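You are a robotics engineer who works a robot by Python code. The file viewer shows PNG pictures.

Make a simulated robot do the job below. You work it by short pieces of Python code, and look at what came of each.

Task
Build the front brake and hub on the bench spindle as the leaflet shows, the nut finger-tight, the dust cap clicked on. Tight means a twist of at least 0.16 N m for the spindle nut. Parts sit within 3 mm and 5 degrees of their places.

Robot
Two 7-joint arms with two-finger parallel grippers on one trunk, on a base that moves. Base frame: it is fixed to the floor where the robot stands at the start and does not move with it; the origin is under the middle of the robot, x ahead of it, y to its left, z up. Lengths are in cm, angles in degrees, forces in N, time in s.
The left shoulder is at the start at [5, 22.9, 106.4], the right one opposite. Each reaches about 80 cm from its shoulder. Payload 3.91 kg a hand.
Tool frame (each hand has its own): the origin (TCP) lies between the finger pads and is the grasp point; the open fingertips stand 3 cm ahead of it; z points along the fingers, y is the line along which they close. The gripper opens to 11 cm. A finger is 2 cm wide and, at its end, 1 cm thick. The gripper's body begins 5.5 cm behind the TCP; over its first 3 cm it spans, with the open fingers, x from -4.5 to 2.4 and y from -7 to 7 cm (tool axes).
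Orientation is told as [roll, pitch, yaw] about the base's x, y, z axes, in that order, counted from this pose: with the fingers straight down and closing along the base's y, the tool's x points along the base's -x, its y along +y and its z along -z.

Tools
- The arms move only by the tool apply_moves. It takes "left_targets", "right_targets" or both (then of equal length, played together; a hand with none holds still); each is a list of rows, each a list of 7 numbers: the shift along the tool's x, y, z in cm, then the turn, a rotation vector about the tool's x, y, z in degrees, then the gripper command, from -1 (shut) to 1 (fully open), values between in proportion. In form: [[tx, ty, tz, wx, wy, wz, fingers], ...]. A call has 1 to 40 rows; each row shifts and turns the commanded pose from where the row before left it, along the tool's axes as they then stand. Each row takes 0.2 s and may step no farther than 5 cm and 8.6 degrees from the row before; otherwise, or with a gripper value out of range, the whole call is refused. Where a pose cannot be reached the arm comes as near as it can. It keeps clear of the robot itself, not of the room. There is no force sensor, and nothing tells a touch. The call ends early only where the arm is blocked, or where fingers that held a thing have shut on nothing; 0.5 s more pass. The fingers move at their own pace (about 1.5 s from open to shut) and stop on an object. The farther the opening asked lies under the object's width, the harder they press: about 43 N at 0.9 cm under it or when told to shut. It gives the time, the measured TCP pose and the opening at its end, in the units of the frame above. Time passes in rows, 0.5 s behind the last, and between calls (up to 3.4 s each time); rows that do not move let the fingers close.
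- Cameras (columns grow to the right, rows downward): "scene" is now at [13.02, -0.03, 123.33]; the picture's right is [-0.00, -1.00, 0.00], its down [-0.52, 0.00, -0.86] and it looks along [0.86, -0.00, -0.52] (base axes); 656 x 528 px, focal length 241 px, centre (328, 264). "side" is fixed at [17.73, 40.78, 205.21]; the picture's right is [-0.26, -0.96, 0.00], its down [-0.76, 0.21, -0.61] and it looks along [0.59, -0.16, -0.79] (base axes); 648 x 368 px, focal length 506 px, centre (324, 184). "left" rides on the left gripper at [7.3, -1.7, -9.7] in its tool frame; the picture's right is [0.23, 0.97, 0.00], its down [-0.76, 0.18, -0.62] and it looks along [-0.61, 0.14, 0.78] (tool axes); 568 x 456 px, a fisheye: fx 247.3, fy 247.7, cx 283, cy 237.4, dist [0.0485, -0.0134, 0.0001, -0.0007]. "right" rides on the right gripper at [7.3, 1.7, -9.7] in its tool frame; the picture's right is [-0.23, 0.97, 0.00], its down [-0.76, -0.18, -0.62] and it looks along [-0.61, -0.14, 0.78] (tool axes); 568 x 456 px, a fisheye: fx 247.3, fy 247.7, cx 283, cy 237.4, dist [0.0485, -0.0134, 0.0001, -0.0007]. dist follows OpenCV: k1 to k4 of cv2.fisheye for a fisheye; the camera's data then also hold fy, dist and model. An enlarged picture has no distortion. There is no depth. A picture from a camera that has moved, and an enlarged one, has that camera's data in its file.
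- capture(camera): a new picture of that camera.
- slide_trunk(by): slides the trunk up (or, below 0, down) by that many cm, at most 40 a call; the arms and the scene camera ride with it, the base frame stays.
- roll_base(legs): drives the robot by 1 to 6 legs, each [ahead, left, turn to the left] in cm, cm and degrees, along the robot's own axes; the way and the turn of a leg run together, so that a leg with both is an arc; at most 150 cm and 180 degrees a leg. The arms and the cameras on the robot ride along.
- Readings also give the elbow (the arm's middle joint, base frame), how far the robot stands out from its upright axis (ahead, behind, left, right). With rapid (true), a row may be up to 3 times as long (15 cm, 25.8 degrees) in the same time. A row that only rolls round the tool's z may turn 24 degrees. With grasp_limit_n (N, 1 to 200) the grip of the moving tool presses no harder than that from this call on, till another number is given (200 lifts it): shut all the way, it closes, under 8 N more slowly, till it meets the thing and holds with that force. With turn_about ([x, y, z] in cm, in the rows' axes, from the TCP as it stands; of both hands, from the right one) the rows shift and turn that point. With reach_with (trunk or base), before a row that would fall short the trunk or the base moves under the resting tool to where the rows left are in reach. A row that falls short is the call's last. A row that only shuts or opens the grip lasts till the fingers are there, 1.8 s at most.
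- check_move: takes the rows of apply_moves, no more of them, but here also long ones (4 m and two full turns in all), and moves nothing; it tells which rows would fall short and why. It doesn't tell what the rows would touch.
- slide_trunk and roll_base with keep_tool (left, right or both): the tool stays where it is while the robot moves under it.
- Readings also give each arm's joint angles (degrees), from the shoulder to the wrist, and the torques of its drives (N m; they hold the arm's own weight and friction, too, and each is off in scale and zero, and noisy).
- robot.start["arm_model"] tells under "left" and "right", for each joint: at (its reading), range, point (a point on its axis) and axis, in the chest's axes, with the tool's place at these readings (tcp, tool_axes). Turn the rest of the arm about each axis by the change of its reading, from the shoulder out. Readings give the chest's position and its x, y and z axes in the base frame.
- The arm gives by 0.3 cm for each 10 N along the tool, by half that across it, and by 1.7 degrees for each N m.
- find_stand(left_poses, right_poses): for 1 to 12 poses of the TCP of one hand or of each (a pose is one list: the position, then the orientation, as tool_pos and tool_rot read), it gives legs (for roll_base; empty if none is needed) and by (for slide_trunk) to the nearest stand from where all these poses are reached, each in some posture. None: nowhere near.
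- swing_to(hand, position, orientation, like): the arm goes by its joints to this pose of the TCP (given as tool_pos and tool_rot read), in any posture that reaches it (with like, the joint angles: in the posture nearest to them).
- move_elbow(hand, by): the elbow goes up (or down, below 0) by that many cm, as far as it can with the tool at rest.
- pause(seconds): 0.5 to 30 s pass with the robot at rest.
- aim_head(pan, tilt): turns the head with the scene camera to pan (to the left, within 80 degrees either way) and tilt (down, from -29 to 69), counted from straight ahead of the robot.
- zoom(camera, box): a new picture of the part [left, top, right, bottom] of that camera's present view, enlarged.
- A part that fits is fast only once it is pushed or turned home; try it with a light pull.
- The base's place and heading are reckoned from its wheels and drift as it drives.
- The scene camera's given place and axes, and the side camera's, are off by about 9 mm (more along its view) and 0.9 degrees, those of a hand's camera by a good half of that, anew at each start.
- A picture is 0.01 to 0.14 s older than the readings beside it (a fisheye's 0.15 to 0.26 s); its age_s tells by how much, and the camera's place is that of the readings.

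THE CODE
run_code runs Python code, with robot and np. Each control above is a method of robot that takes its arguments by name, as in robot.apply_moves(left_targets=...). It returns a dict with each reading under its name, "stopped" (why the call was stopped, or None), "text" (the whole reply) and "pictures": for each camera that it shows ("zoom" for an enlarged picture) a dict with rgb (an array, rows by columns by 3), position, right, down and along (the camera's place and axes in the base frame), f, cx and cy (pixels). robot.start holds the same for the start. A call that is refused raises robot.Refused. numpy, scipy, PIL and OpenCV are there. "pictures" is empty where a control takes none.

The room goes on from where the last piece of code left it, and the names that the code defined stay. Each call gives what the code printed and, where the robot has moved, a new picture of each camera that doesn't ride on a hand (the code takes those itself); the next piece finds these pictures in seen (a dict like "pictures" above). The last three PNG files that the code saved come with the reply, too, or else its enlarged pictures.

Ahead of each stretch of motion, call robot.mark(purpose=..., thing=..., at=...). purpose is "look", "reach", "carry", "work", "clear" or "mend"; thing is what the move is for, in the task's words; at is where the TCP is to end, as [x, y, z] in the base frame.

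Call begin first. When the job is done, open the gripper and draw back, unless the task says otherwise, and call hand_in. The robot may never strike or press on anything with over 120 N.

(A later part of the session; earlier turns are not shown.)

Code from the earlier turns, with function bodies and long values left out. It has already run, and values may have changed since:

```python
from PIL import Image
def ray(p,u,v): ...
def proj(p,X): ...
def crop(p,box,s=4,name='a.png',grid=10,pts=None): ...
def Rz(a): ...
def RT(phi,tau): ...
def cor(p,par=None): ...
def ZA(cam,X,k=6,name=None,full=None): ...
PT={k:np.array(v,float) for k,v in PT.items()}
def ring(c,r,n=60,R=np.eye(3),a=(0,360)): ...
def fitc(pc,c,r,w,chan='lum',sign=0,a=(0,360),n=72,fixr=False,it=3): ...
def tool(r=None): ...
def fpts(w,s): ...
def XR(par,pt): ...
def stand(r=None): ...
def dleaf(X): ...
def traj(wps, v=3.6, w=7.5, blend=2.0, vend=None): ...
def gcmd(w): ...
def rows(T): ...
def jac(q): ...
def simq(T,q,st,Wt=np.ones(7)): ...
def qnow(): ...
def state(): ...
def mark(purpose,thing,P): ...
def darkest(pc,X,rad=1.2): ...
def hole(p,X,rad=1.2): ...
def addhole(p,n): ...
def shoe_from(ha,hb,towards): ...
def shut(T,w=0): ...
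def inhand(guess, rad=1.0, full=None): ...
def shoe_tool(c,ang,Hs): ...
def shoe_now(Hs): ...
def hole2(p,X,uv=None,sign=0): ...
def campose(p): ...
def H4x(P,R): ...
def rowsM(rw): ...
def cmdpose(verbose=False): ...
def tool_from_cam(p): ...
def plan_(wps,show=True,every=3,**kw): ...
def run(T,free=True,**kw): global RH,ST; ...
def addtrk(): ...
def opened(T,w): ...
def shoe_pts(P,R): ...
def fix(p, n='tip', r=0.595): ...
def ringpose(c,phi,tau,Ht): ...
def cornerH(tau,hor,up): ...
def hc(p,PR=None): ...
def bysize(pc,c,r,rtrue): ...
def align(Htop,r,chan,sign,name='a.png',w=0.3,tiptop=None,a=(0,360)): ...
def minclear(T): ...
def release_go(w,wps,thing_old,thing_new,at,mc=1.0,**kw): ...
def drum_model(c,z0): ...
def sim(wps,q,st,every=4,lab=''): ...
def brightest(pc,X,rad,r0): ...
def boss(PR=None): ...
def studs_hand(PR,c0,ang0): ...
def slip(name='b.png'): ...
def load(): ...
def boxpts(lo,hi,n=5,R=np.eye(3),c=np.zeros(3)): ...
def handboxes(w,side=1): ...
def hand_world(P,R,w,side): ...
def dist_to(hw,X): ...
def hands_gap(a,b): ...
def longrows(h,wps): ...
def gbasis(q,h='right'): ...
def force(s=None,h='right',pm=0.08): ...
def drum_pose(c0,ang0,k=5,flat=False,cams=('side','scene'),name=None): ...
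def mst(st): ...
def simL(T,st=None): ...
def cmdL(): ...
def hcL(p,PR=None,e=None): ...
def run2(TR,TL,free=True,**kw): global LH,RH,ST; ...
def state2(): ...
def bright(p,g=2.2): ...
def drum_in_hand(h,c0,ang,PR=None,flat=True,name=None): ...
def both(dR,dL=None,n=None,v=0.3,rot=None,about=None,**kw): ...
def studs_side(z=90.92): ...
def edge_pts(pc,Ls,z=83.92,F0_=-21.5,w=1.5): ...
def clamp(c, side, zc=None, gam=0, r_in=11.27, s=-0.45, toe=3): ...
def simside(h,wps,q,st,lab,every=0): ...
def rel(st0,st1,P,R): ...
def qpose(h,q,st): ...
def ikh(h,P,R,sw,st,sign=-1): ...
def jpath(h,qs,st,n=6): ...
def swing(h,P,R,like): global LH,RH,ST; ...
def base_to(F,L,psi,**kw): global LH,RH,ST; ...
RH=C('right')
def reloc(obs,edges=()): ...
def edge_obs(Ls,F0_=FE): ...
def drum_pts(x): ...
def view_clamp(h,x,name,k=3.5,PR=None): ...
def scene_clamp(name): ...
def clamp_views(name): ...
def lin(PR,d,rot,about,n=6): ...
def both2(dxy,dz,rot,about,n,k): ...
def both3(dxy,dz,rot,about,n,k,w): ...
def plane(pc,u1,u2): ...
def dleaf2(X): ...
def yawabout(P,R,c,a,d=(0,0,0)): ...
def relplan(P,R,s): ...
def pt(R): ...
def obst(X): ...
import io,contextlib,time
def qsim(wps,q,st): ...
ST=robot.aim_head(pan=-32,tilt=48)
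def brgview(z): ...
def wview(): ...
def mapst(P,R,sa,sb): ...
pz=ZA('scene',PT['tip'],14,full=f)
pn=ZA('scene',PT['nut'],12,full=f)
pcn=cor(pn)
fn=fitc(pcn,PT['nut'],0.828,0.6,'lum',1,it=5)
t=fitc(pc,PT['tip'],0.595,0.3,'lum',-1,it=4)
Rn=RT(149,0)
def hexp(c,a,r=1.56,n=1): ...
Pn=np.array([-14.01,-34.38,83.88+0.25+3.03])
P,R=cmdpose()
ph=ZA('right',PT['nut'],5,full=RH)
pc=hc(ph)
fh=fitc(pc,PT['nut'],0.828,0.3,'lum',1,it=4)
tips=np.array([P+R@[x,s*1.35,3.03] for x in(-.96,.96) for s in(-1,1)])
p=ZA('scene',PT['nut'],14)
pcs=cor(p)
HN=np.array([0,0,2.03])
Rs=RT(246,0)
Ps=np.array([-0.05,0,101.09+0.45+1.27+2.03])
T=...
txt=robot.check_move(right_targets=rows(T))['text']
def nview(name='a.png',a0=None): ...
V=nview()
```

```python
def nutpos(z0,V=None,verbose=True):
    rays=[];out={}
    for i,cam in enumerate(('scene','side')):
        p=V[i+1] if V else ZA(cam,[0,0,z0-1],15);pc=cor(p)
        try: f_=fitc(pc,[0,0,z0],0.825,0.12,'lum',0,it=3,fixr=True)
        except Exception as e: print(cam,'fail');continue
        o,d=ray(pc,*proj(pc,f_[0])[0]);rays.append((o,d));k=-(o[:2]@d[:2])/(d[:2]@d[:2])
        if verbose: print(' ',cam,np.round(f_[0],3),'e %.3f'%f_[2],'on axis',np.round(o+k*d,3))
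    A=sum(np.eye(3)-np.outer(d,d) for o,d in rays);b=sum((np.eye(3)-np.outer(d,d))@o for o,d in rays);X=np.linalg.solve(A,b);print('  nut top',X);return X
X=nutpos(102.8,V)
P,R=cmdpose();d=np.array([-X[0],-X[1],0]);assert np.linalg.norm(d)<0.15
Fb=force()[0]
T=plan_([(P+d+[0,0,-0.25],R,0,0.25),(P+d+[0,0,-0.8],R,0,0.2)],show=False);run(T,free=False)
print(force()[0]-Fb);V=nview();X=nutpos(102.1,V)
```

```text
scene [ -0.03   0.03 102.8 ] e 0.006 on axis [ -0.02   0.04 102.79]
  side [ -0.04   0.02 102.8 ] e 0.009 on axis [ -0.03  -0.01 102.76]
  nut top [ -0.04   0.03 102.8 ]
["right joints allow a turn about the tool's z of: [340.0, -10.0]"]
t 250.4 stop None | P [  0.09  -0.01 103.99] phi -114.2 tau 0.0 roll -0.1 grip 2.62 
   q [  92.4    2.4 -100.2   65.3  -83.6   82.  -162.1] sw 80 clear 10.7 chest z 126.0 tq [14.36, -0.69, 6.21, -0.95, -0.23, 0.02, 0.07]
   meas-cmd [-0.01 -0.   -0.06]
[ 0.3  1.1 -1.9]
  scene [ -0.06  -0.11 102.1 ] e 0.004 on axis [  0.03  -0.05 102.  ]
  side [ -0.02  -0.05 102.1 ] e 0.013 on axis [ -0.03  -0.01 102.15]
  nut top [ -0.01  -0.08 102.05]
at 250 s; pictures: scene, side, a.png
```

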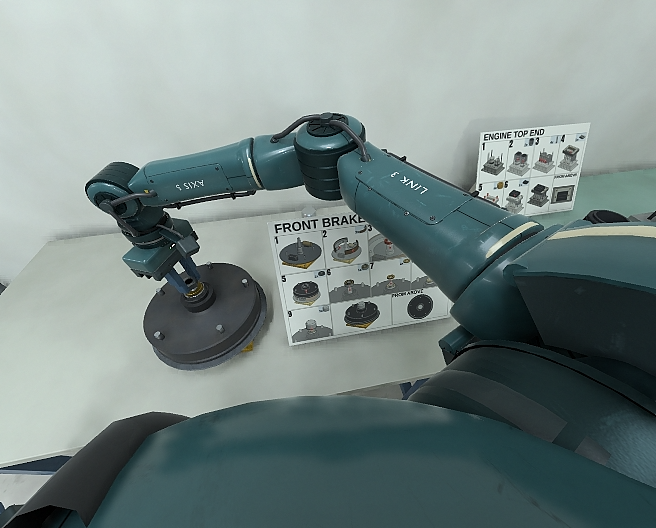

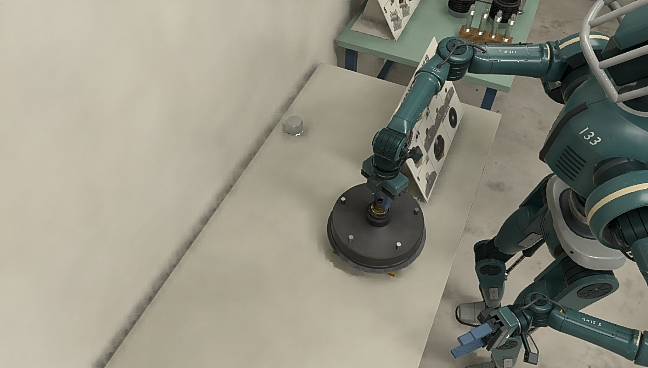

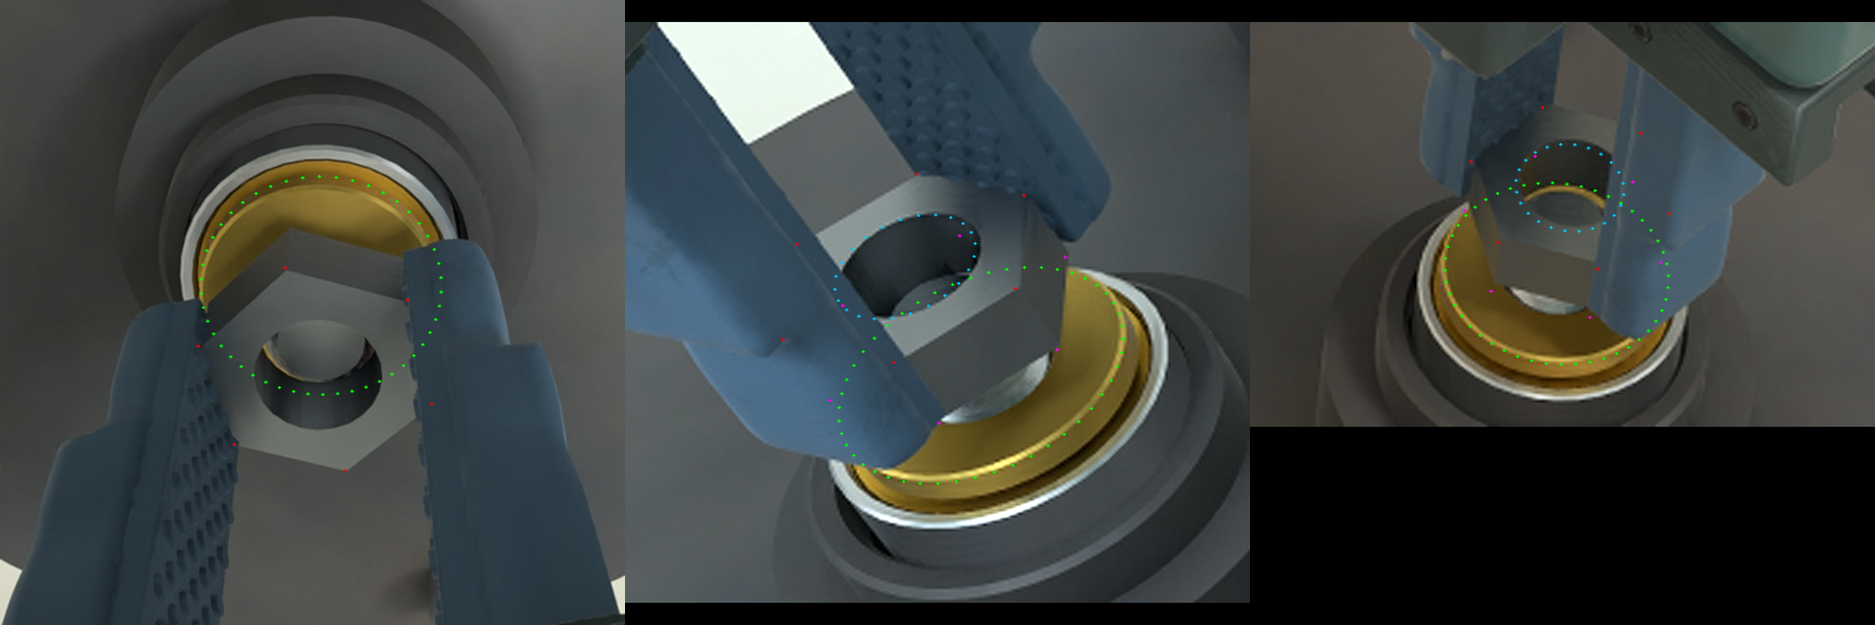

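```python
P,R=cmdpose();d=np.array([0.0,0.06,0])
T=plan_([(P+d+[0,0,-0.1],R,0,0.15),(P+d+[0,0,-0.45],R,0,0.15)],show=False);run(T,free=False)
print(force()[0]-Fb);V=nview();X=nutpos(101.7,V);print(cmdpose()[0])
```

```text
["right joints allow a turn about the tool's z of: [340.0, -10.0]"]
t 251.8 stop None | P [  0.05  -0.   103.7 ] phi -114.2 tau 0.2 roll -0.1 grip 2.62 
   q [  92.1    1.9 -100.3   64.5  -83.7   81.9 -162.4] sw 80 clear 10.6 chest z 126.0 tq [12.67, -1.14, 5.82, -1.12, -0.45, -1.04, 0.08]
   meas-cmd [ 0.04 -0.05  0.16]
[ 2.1  5.6 -7. ]
  scene [  0.01   0.01 101.7 ] e 0.005 on axis [  0.    -0.01 101.72]
  side [  0.    -0.01 101.7 ] e 0.009 on axis [  0.     0.   101.71]
  nut top [  0.    -0.   101.71]
[  0.04   0.05 103.6 ]
at 252 s; pictures: scene, side, a.png
```

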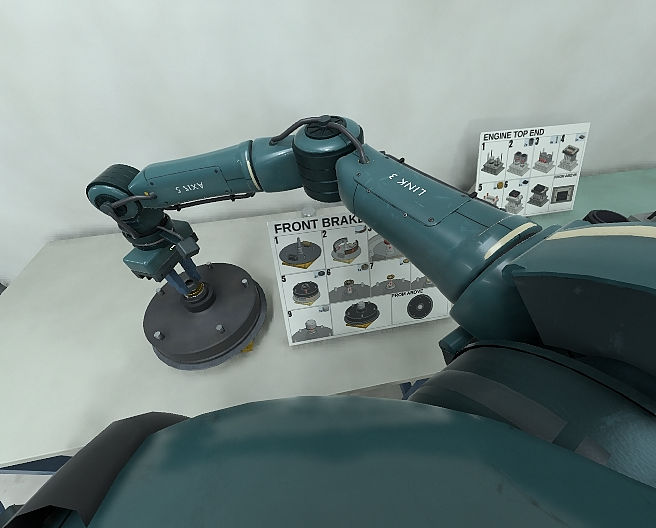

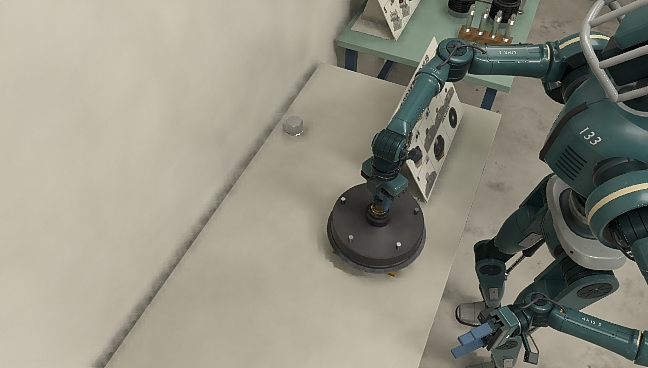

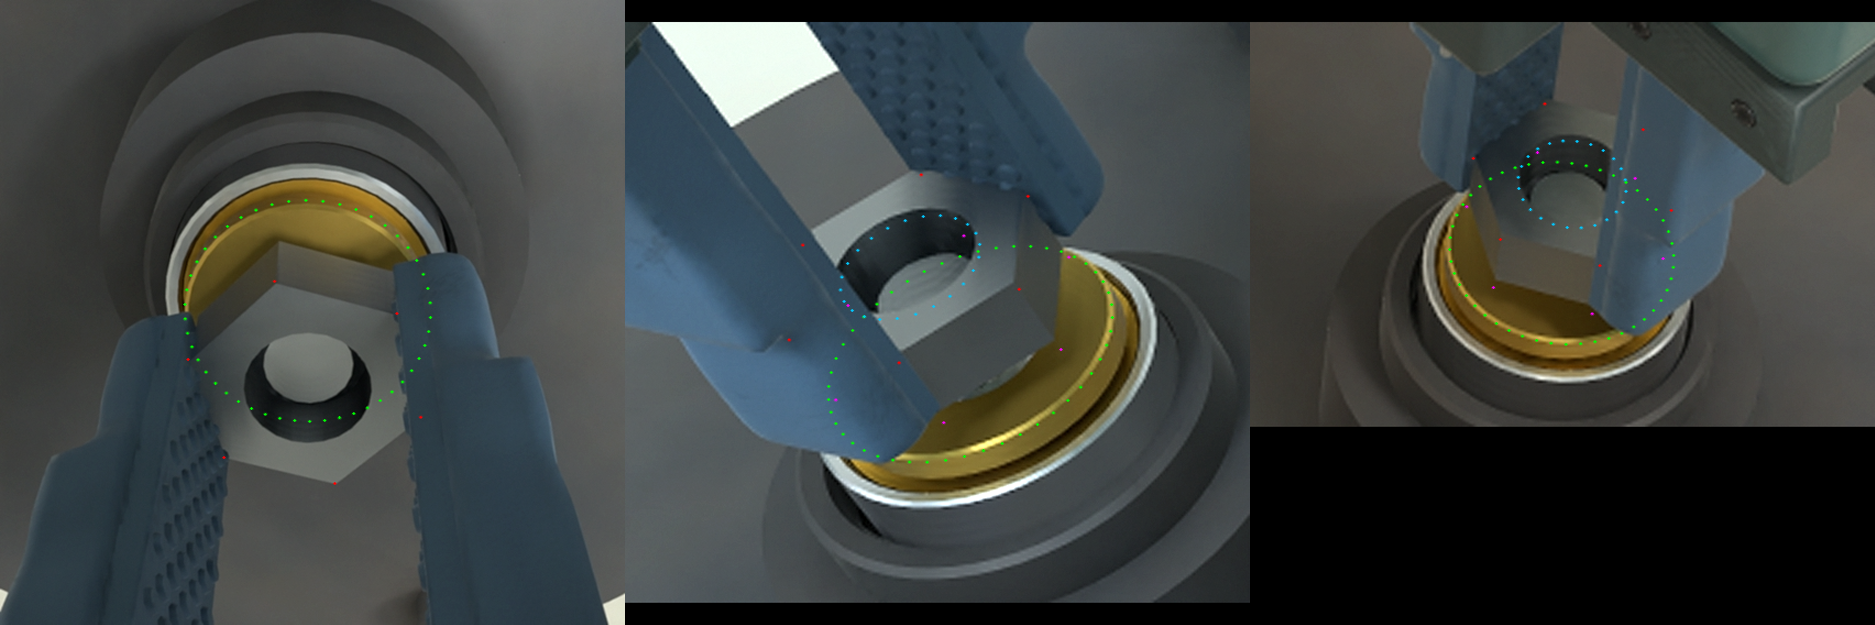

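```python
def rollT(deg,dz,w,step=20,P0=None,dxy=(0,0),ease=True):
    P,R=P0 or cmdpose();n=int(np.ceil(abs(deg)/step))+(1 if ease else 0);wt=np.ones(n)
    if ease and n>2: wt[0]=wt[-1]=0.5
    s=np.r_[0,np.cumsum(wt)/wt.sum()];return [(P+a*np.array([dxy[0],dxy[1],dz]),R@Rz(a*deg),w) for a in s]
def tq7(): return ST['right_joint torques'][6]
mark('work','spindle nut',cmdpose()[0]-[0,0,0.5])
try: run(rollT(240,-0.1,0),free=False,grasp_limit_n=18)
except robot.Refused as e: print('refused',e)
print(force()[0]-Fb);V=nview();X=nutpos(101.55,V);print(cmdpose()[0])
```

```text
["right joints allow a turn about the tool's z of: [100.0, -250.0]"]
t 254.9 stop None | P [  0.     0.02 103.47] phi 5.5 tau 0.2 roll 0.0 grip 2.63 
   q [  98.7    0.1 -111.8   64.6  -72.3   74.5   76.4] sw 67 clear 11.5 chest z 126.0 tq [13.58, -0.35, 5.3, -1.38, -0.4, -0.96, 0.1]
   meas-cmd [-0.03 -0.06  0.03]
[ 1.2  3.8 -5.5]
  scene [  0.07   0.04 101.55] e 0.003 on axis [  0.    -0.   101.61]
  side [  0.01  -0.04 101.55] e 0.023 on axis [  0.     0.   101.59]
  nut top [  0.01   0.   101.6 ]
[  0.04   0.05 103.5 ]
at 255 s; pictures: scene, side, a.png
```

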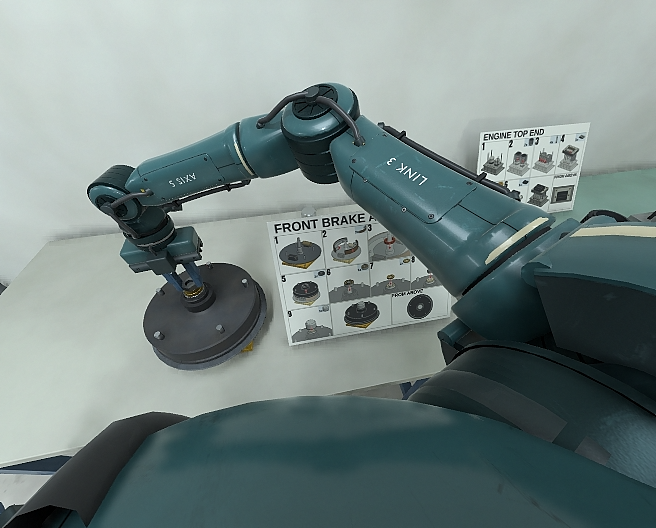

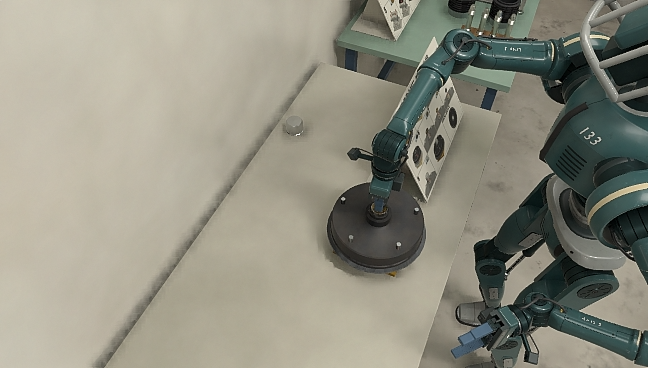

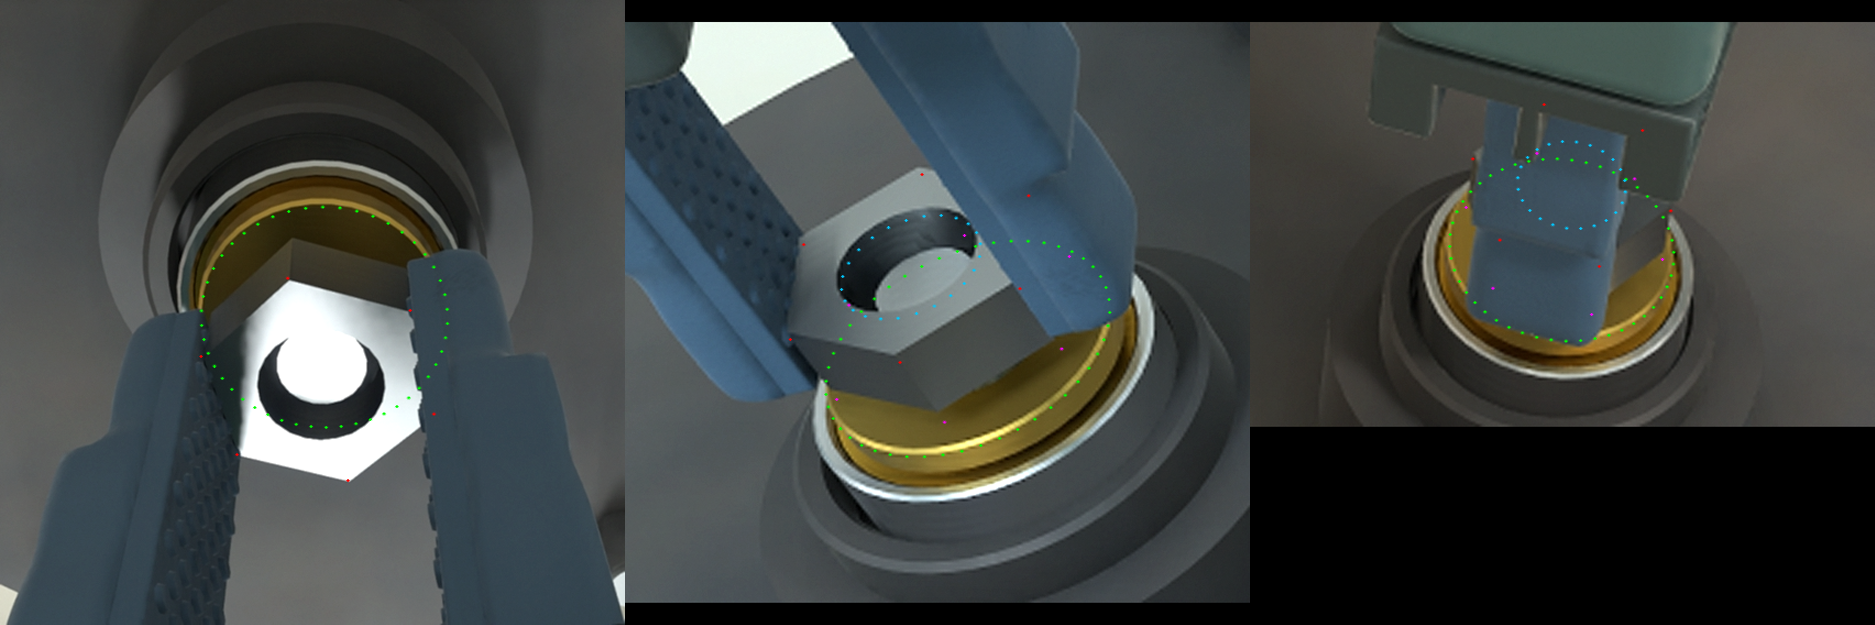

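```python
def regrip(T,back=300,up=0.0):
    P,R,_=T[-1];T=T+[(P,R,4.1)];T=T+rollT(-back,up,4.1,23.5,(P,R))[1:];return shut(T)
def stroke(T,deg,step=22): return T+rollT(deg,-0.15*deg/360,0,step,T[-1][:2])[1:]
T=rollT(86,0.03,0,22);T=regrip(T,300,0.06);T=stroke(T,300);print(len(T))
run(T,free=False);print(force()[0]-Fb);V=nview();X=nutpos(101.45,V);print(cmdpose()[0])
```

```text
37
["right joints allow a turn about the tool's z of: [10.0, -330.0]"]
t 263.8 stop None | P [ -0.02   0.25 103.42] phi -79.9 tau -0.2 roll 0.2 grip 2.66 
   q [ 101.6   -1.4 -117.8   64.5  -66.    70.6  160.3] sw 60 clear 7.6 chest z 126.2 tq [14.73, 0.49, 4.72, -2.44, -0.49, 0.05, 0.08]
   meas-cmd [-0.01  0.14 -0.08]
[ 1.6  0.3 -2.2]
  scene [  0.    -0.01 101.45] e 0.014 on axis [  0.01  -0.01 101.45]
  side [  0.    -0.01 101.45] e 0.004 on axis [  0.     0.   101.46]
  nut top [  0.01  -0.01 101.45]
[  0.04   0.05 103.47]
at 264 s; pictures: scene, side, a.png
```

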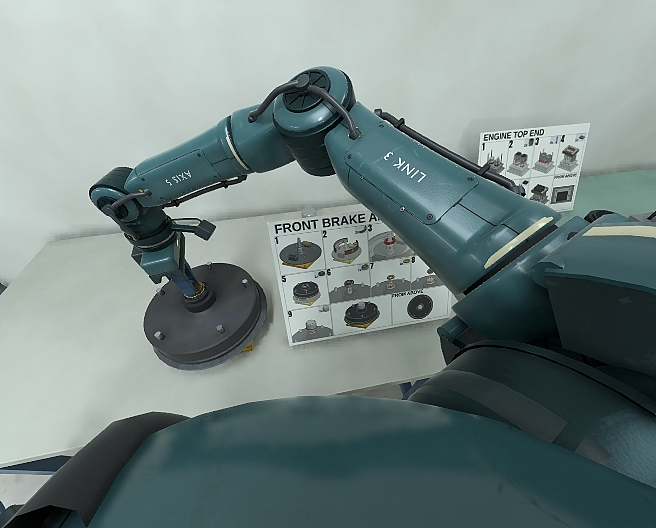

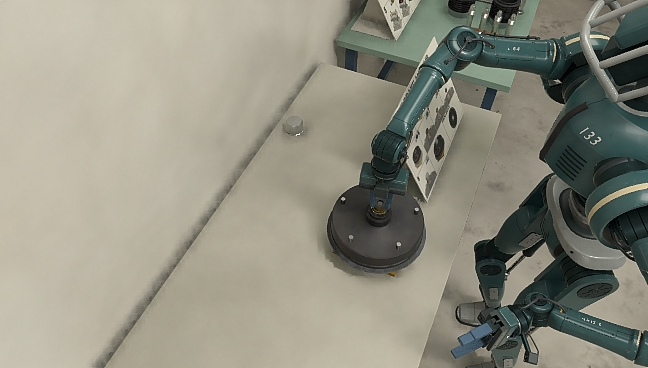

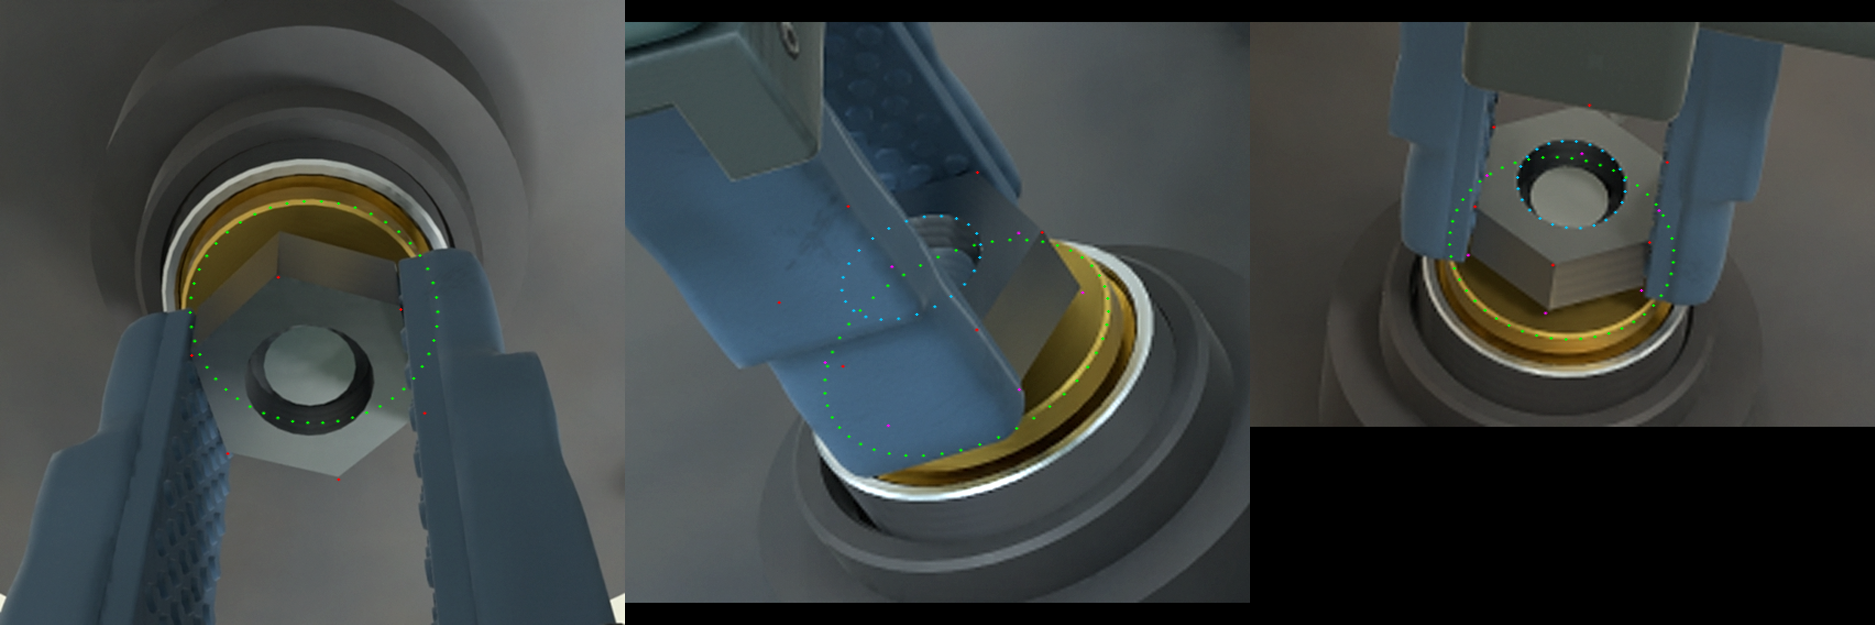

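```python
P,R=cmdpose();T=stroke(regrip([(P,R,0)],300,0.0),300)
run(T,free=False);print(force()[0]-Fb);V=nview();X=nutpos(101.33,V);print(cmdpose()[0])
p=ZA('side',[0,0,100.2],22);pc=cor(p);a=np.degrees(np.arctan2(R[1,0],R[0,0]));p2=ZA('scene',[0,0,100.2],18);pc2=cor(p2)
Image.fromarray(np.hstack([crop(bright(p,1.4),[124,0,524,368],2.2,None,10,[proj(pc,hexp([0,0,X[2]],a,1.55)),proj(pc,hexp([0,0,X[2]-1.2],a,1.55)),proj(pc,ring([0,0,99.85],1.73,48))])[:809],crop(bright(p2,1.4),[128,80,568,448],2.2,None,10,[proj(pc2,hexp([0,0,X[2]],a,1.55)),proj(pc2,hexp([0,0,X[2]-1.2],a,1.55)),proj(pc2,ring([0,0,99.85],1.73,48))])[:809]])).save('b.png')
```

```text
["right joints allow a turn about the tool's z of: [10.0, -330.0]"]
t 272.2 stop None | P [ -0.03   0.09 103.09] phi -80.1 tau -0.1 roll 0.1 grip 2.66 
   q [ 101.5   -1.4 -117.5   64.5  -66.5   70.9  160.7] sw 60 clear 7.5 chest z 126.0 tq [14.67, 0.05, 5.19, -2.07, -0.17, 0.07, 0.13]
   meas-cmd [-0.06  0.08 -0.2 ]
[ 0.2  0.4 -1.6]
  scene [  0.02   0.   101.33] e 0.017 on axis [  0.01  -0.01 101.35]
  side [ -0.    -0.01 101.33] e 0.005 on axis [ -0.    -0.   101.34]
  nut top [  0.    -0.   101.34]
[  0.04   0.05 103.34]
at 272 s; pictures: scene, side, a.png, b.png
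```

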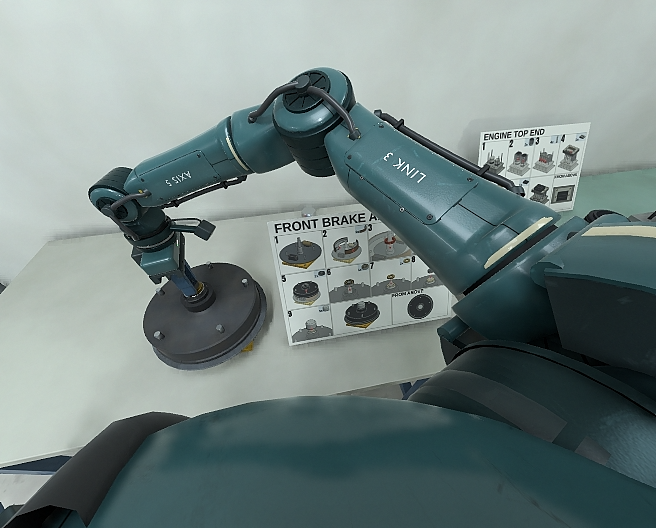

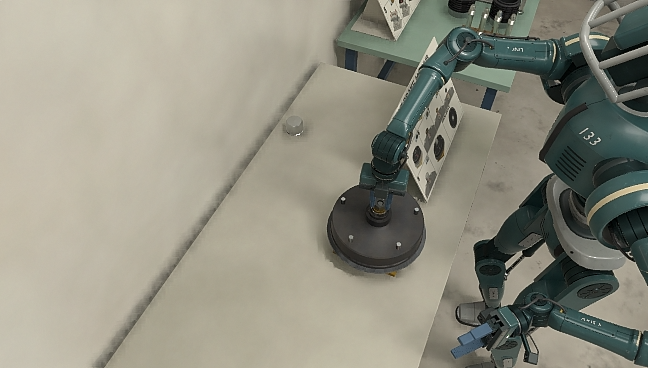

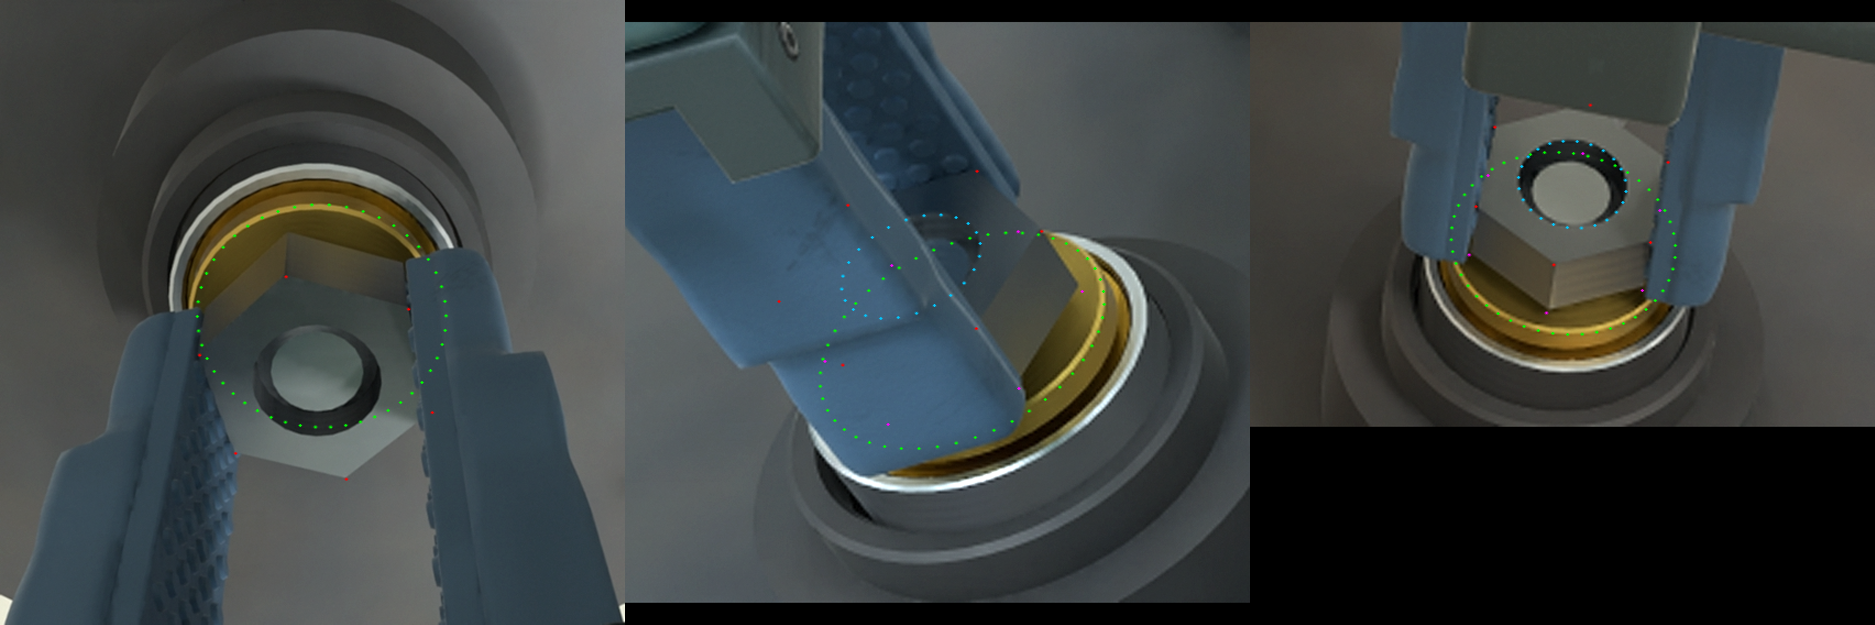

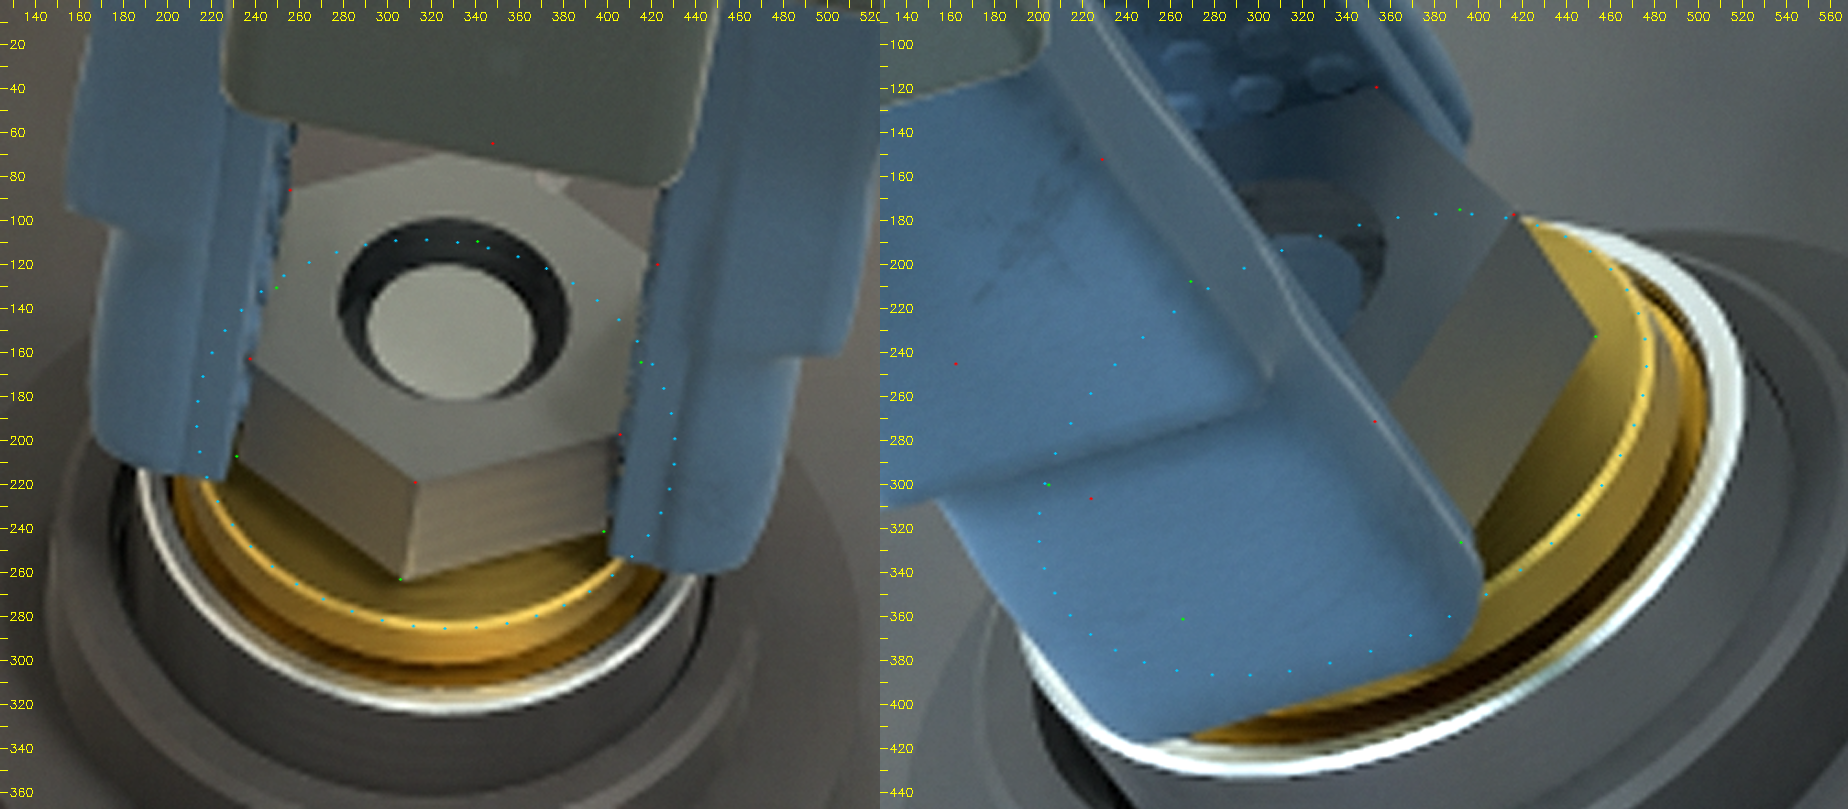

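```python
P,R=cmdpose();T=stroke(regrip([(P,R,0)],300,0.0),300)
run(T,free=False);print(force()[0]-Fb);V=nview();X=nutpos(101.21,V);print(cmdpose()[0])
```

```text
["right joints allow a turn about the tool's z of: [10.0, -330.0]"]
t 280.2 stop None | P [  0.02   0.06 103.16] phi -80.1 tau 0.0 roll 0.0 grip 2.63 
   q [ 101.3   -1.3 -117.4   64.6  -66.9   70.8  160.8] sw 61 clear 7.6 chest z 126.1 tq [14.19, -0.56, 5.96, -2.41, -0.02, -0.65, 0.07]
   meas-cmd [ 0.01  0.05 -0.02]
[ 0.8  3.9 -3. ]
  scene [  0.02  -0.01 101.21] e 0.016 on axis [  0.01  -0.01 101.22]
  side [  0.01  -0.01 101.21] e 0.005 on axis [  0.01   0.   101.22]
  nut top [  0.01  -0.01 101.21]
[  0.04   0.05 103.22]
at 280 s; pictures: scene, side, a.png
```

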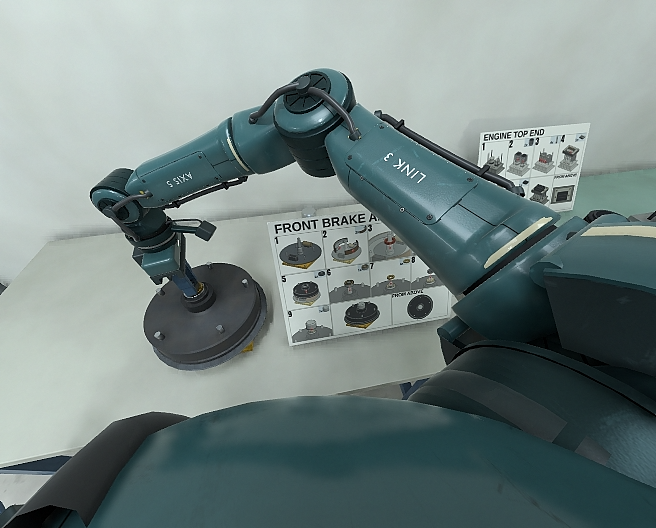

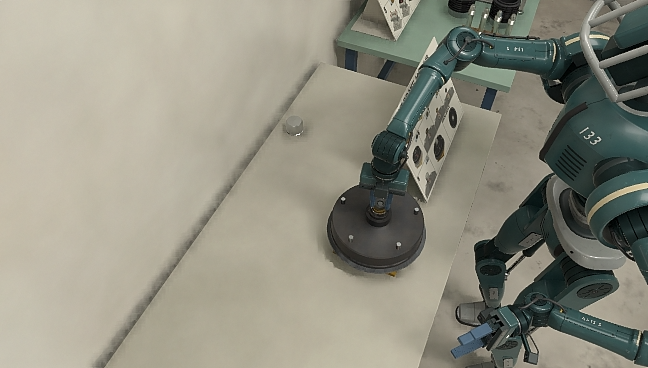

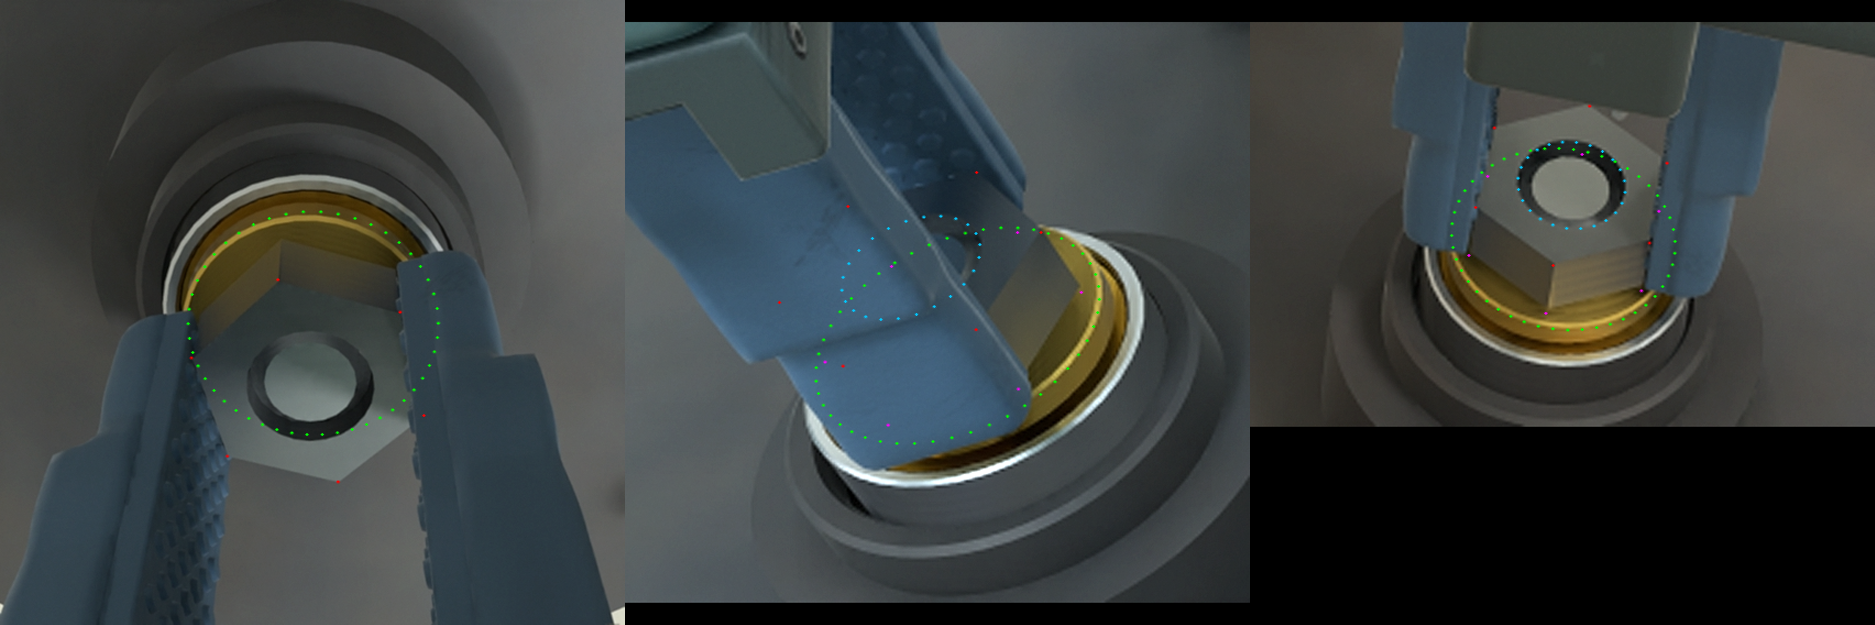

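```python
P,R=cmdpose();T=stroke(regrip([(P,R,0)],300,-0.02),160)
with contextlib.redirect_stdout(io.StringIO()): run(T,free=False)
log=[(qnow()[6],tq7(),ST['right_grip_width'])]
while tq7()<0.2 and ST['right_grip_width']<2.78 and qnow()[6]<138 and not ST['stopped']:
    with contextlib.redirect_stdout(io.StringIO()): run(rollT(28,-0.012,0,15,ease=False),free=False)
    log.append((qnow()[6],tq7(),ST['right_grip_width']))
print(np.array(log));state();V=nview();X=nutpos(101.1,V)
```

```text
[[22.9   0.08  2.64]
 [50.2   0.12  2.64]
 [77.4   0.3   2.64]]
t 288.6 stop None | P [  0.08   0.07 102.96] phi 4.8 tau -0.3 roll -0.0 grip 2.64 
   q [  96.7    0.4 -110.3   64.3  -74.3   75.    77.4] sw 69 clear 11.3 chest z 126.2 tq [14.99, -0.53, 6.11, -2.2, -0.25, -0.64, 0.3]
  scene [  0.02   0.01 101.1 ] e 0.006 on axis [  0.    -0.   101.12]
  side [  0.15  -0.06 101.1 ] e 0.022 on axis [  0.13   0.03 101.21]
  nut top [  0.1  -0.  101.1]
at 289 s; pictures: scene, side, a.png
```

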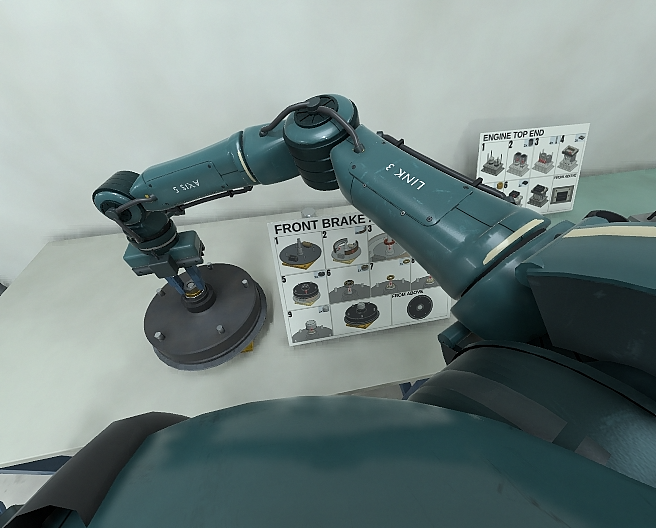

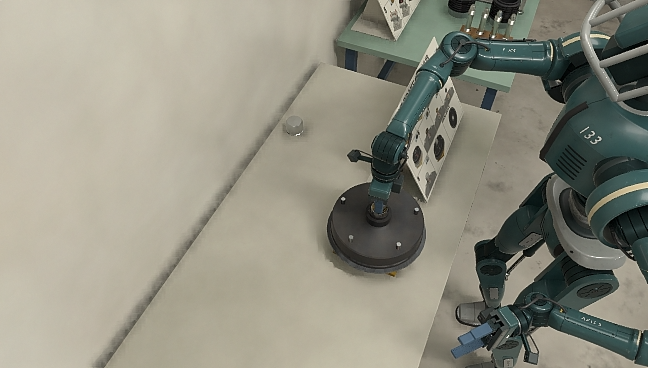

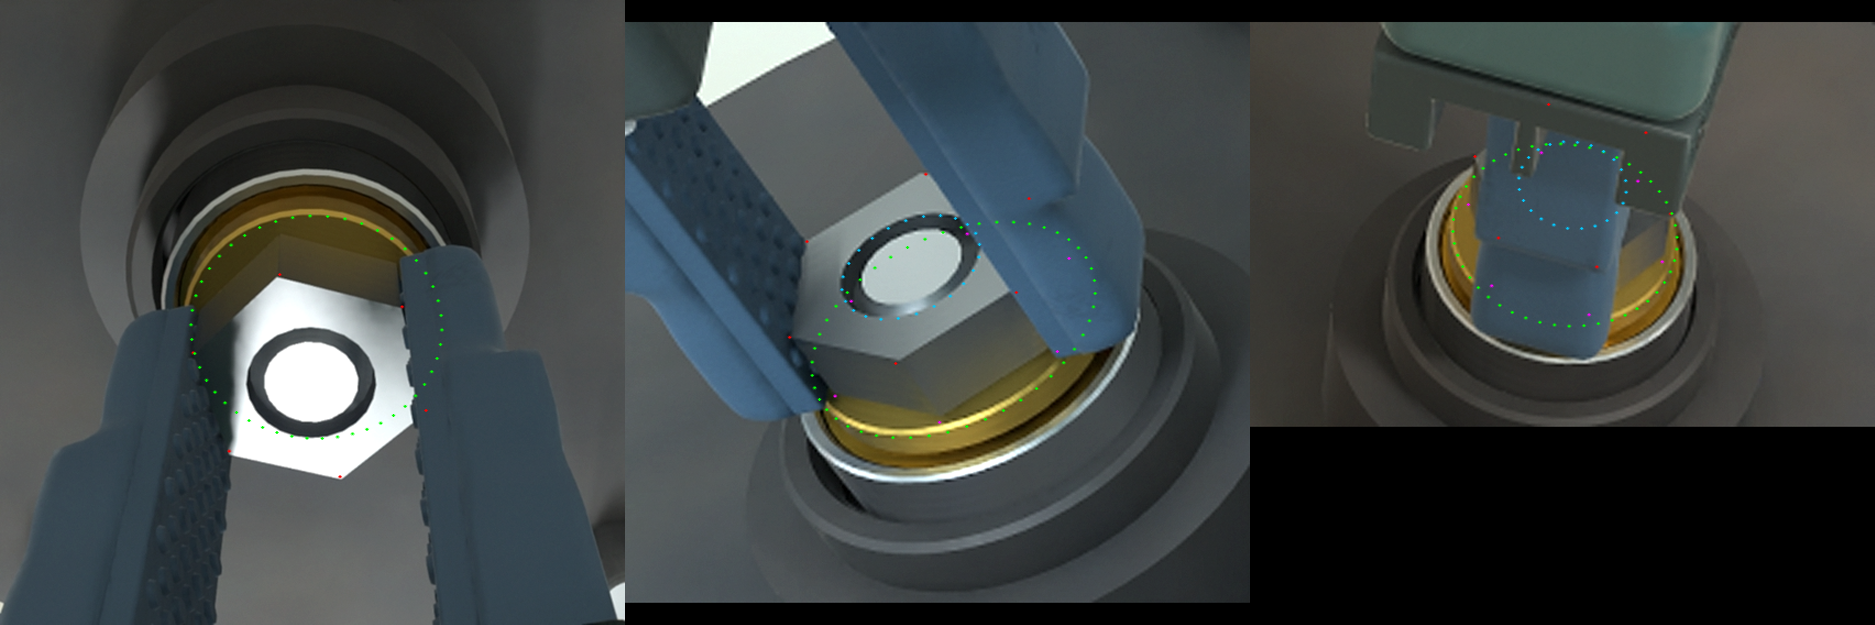

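```python
run(rollT(7,0,0,3.5,ease=False),free=False);V=nview();print(tq7(),force()[1])
```

```text
["right joints allow a turn about the tool's z of: [90.0, -250.0]"]
t 289.6 stop None | P [  0.3    0.01 102.96] phi -2.2 tau 0.0 roll 0.2 grip 2.8 
   q [  97.1    0.2 -110.9   64.4  -74.3   74.7   84.6] sw 68 clear 11.2 chest z 126.2 tq [14.69, -0.24, 6.21, -1.72, 0.05, -0.05, 0.34]
   meas-cmd [ 0.11 -0.01 -0.13]
0.34 [-0.    0.01 -0.26]
at 290 s; pictures: scene, side, a.png
```

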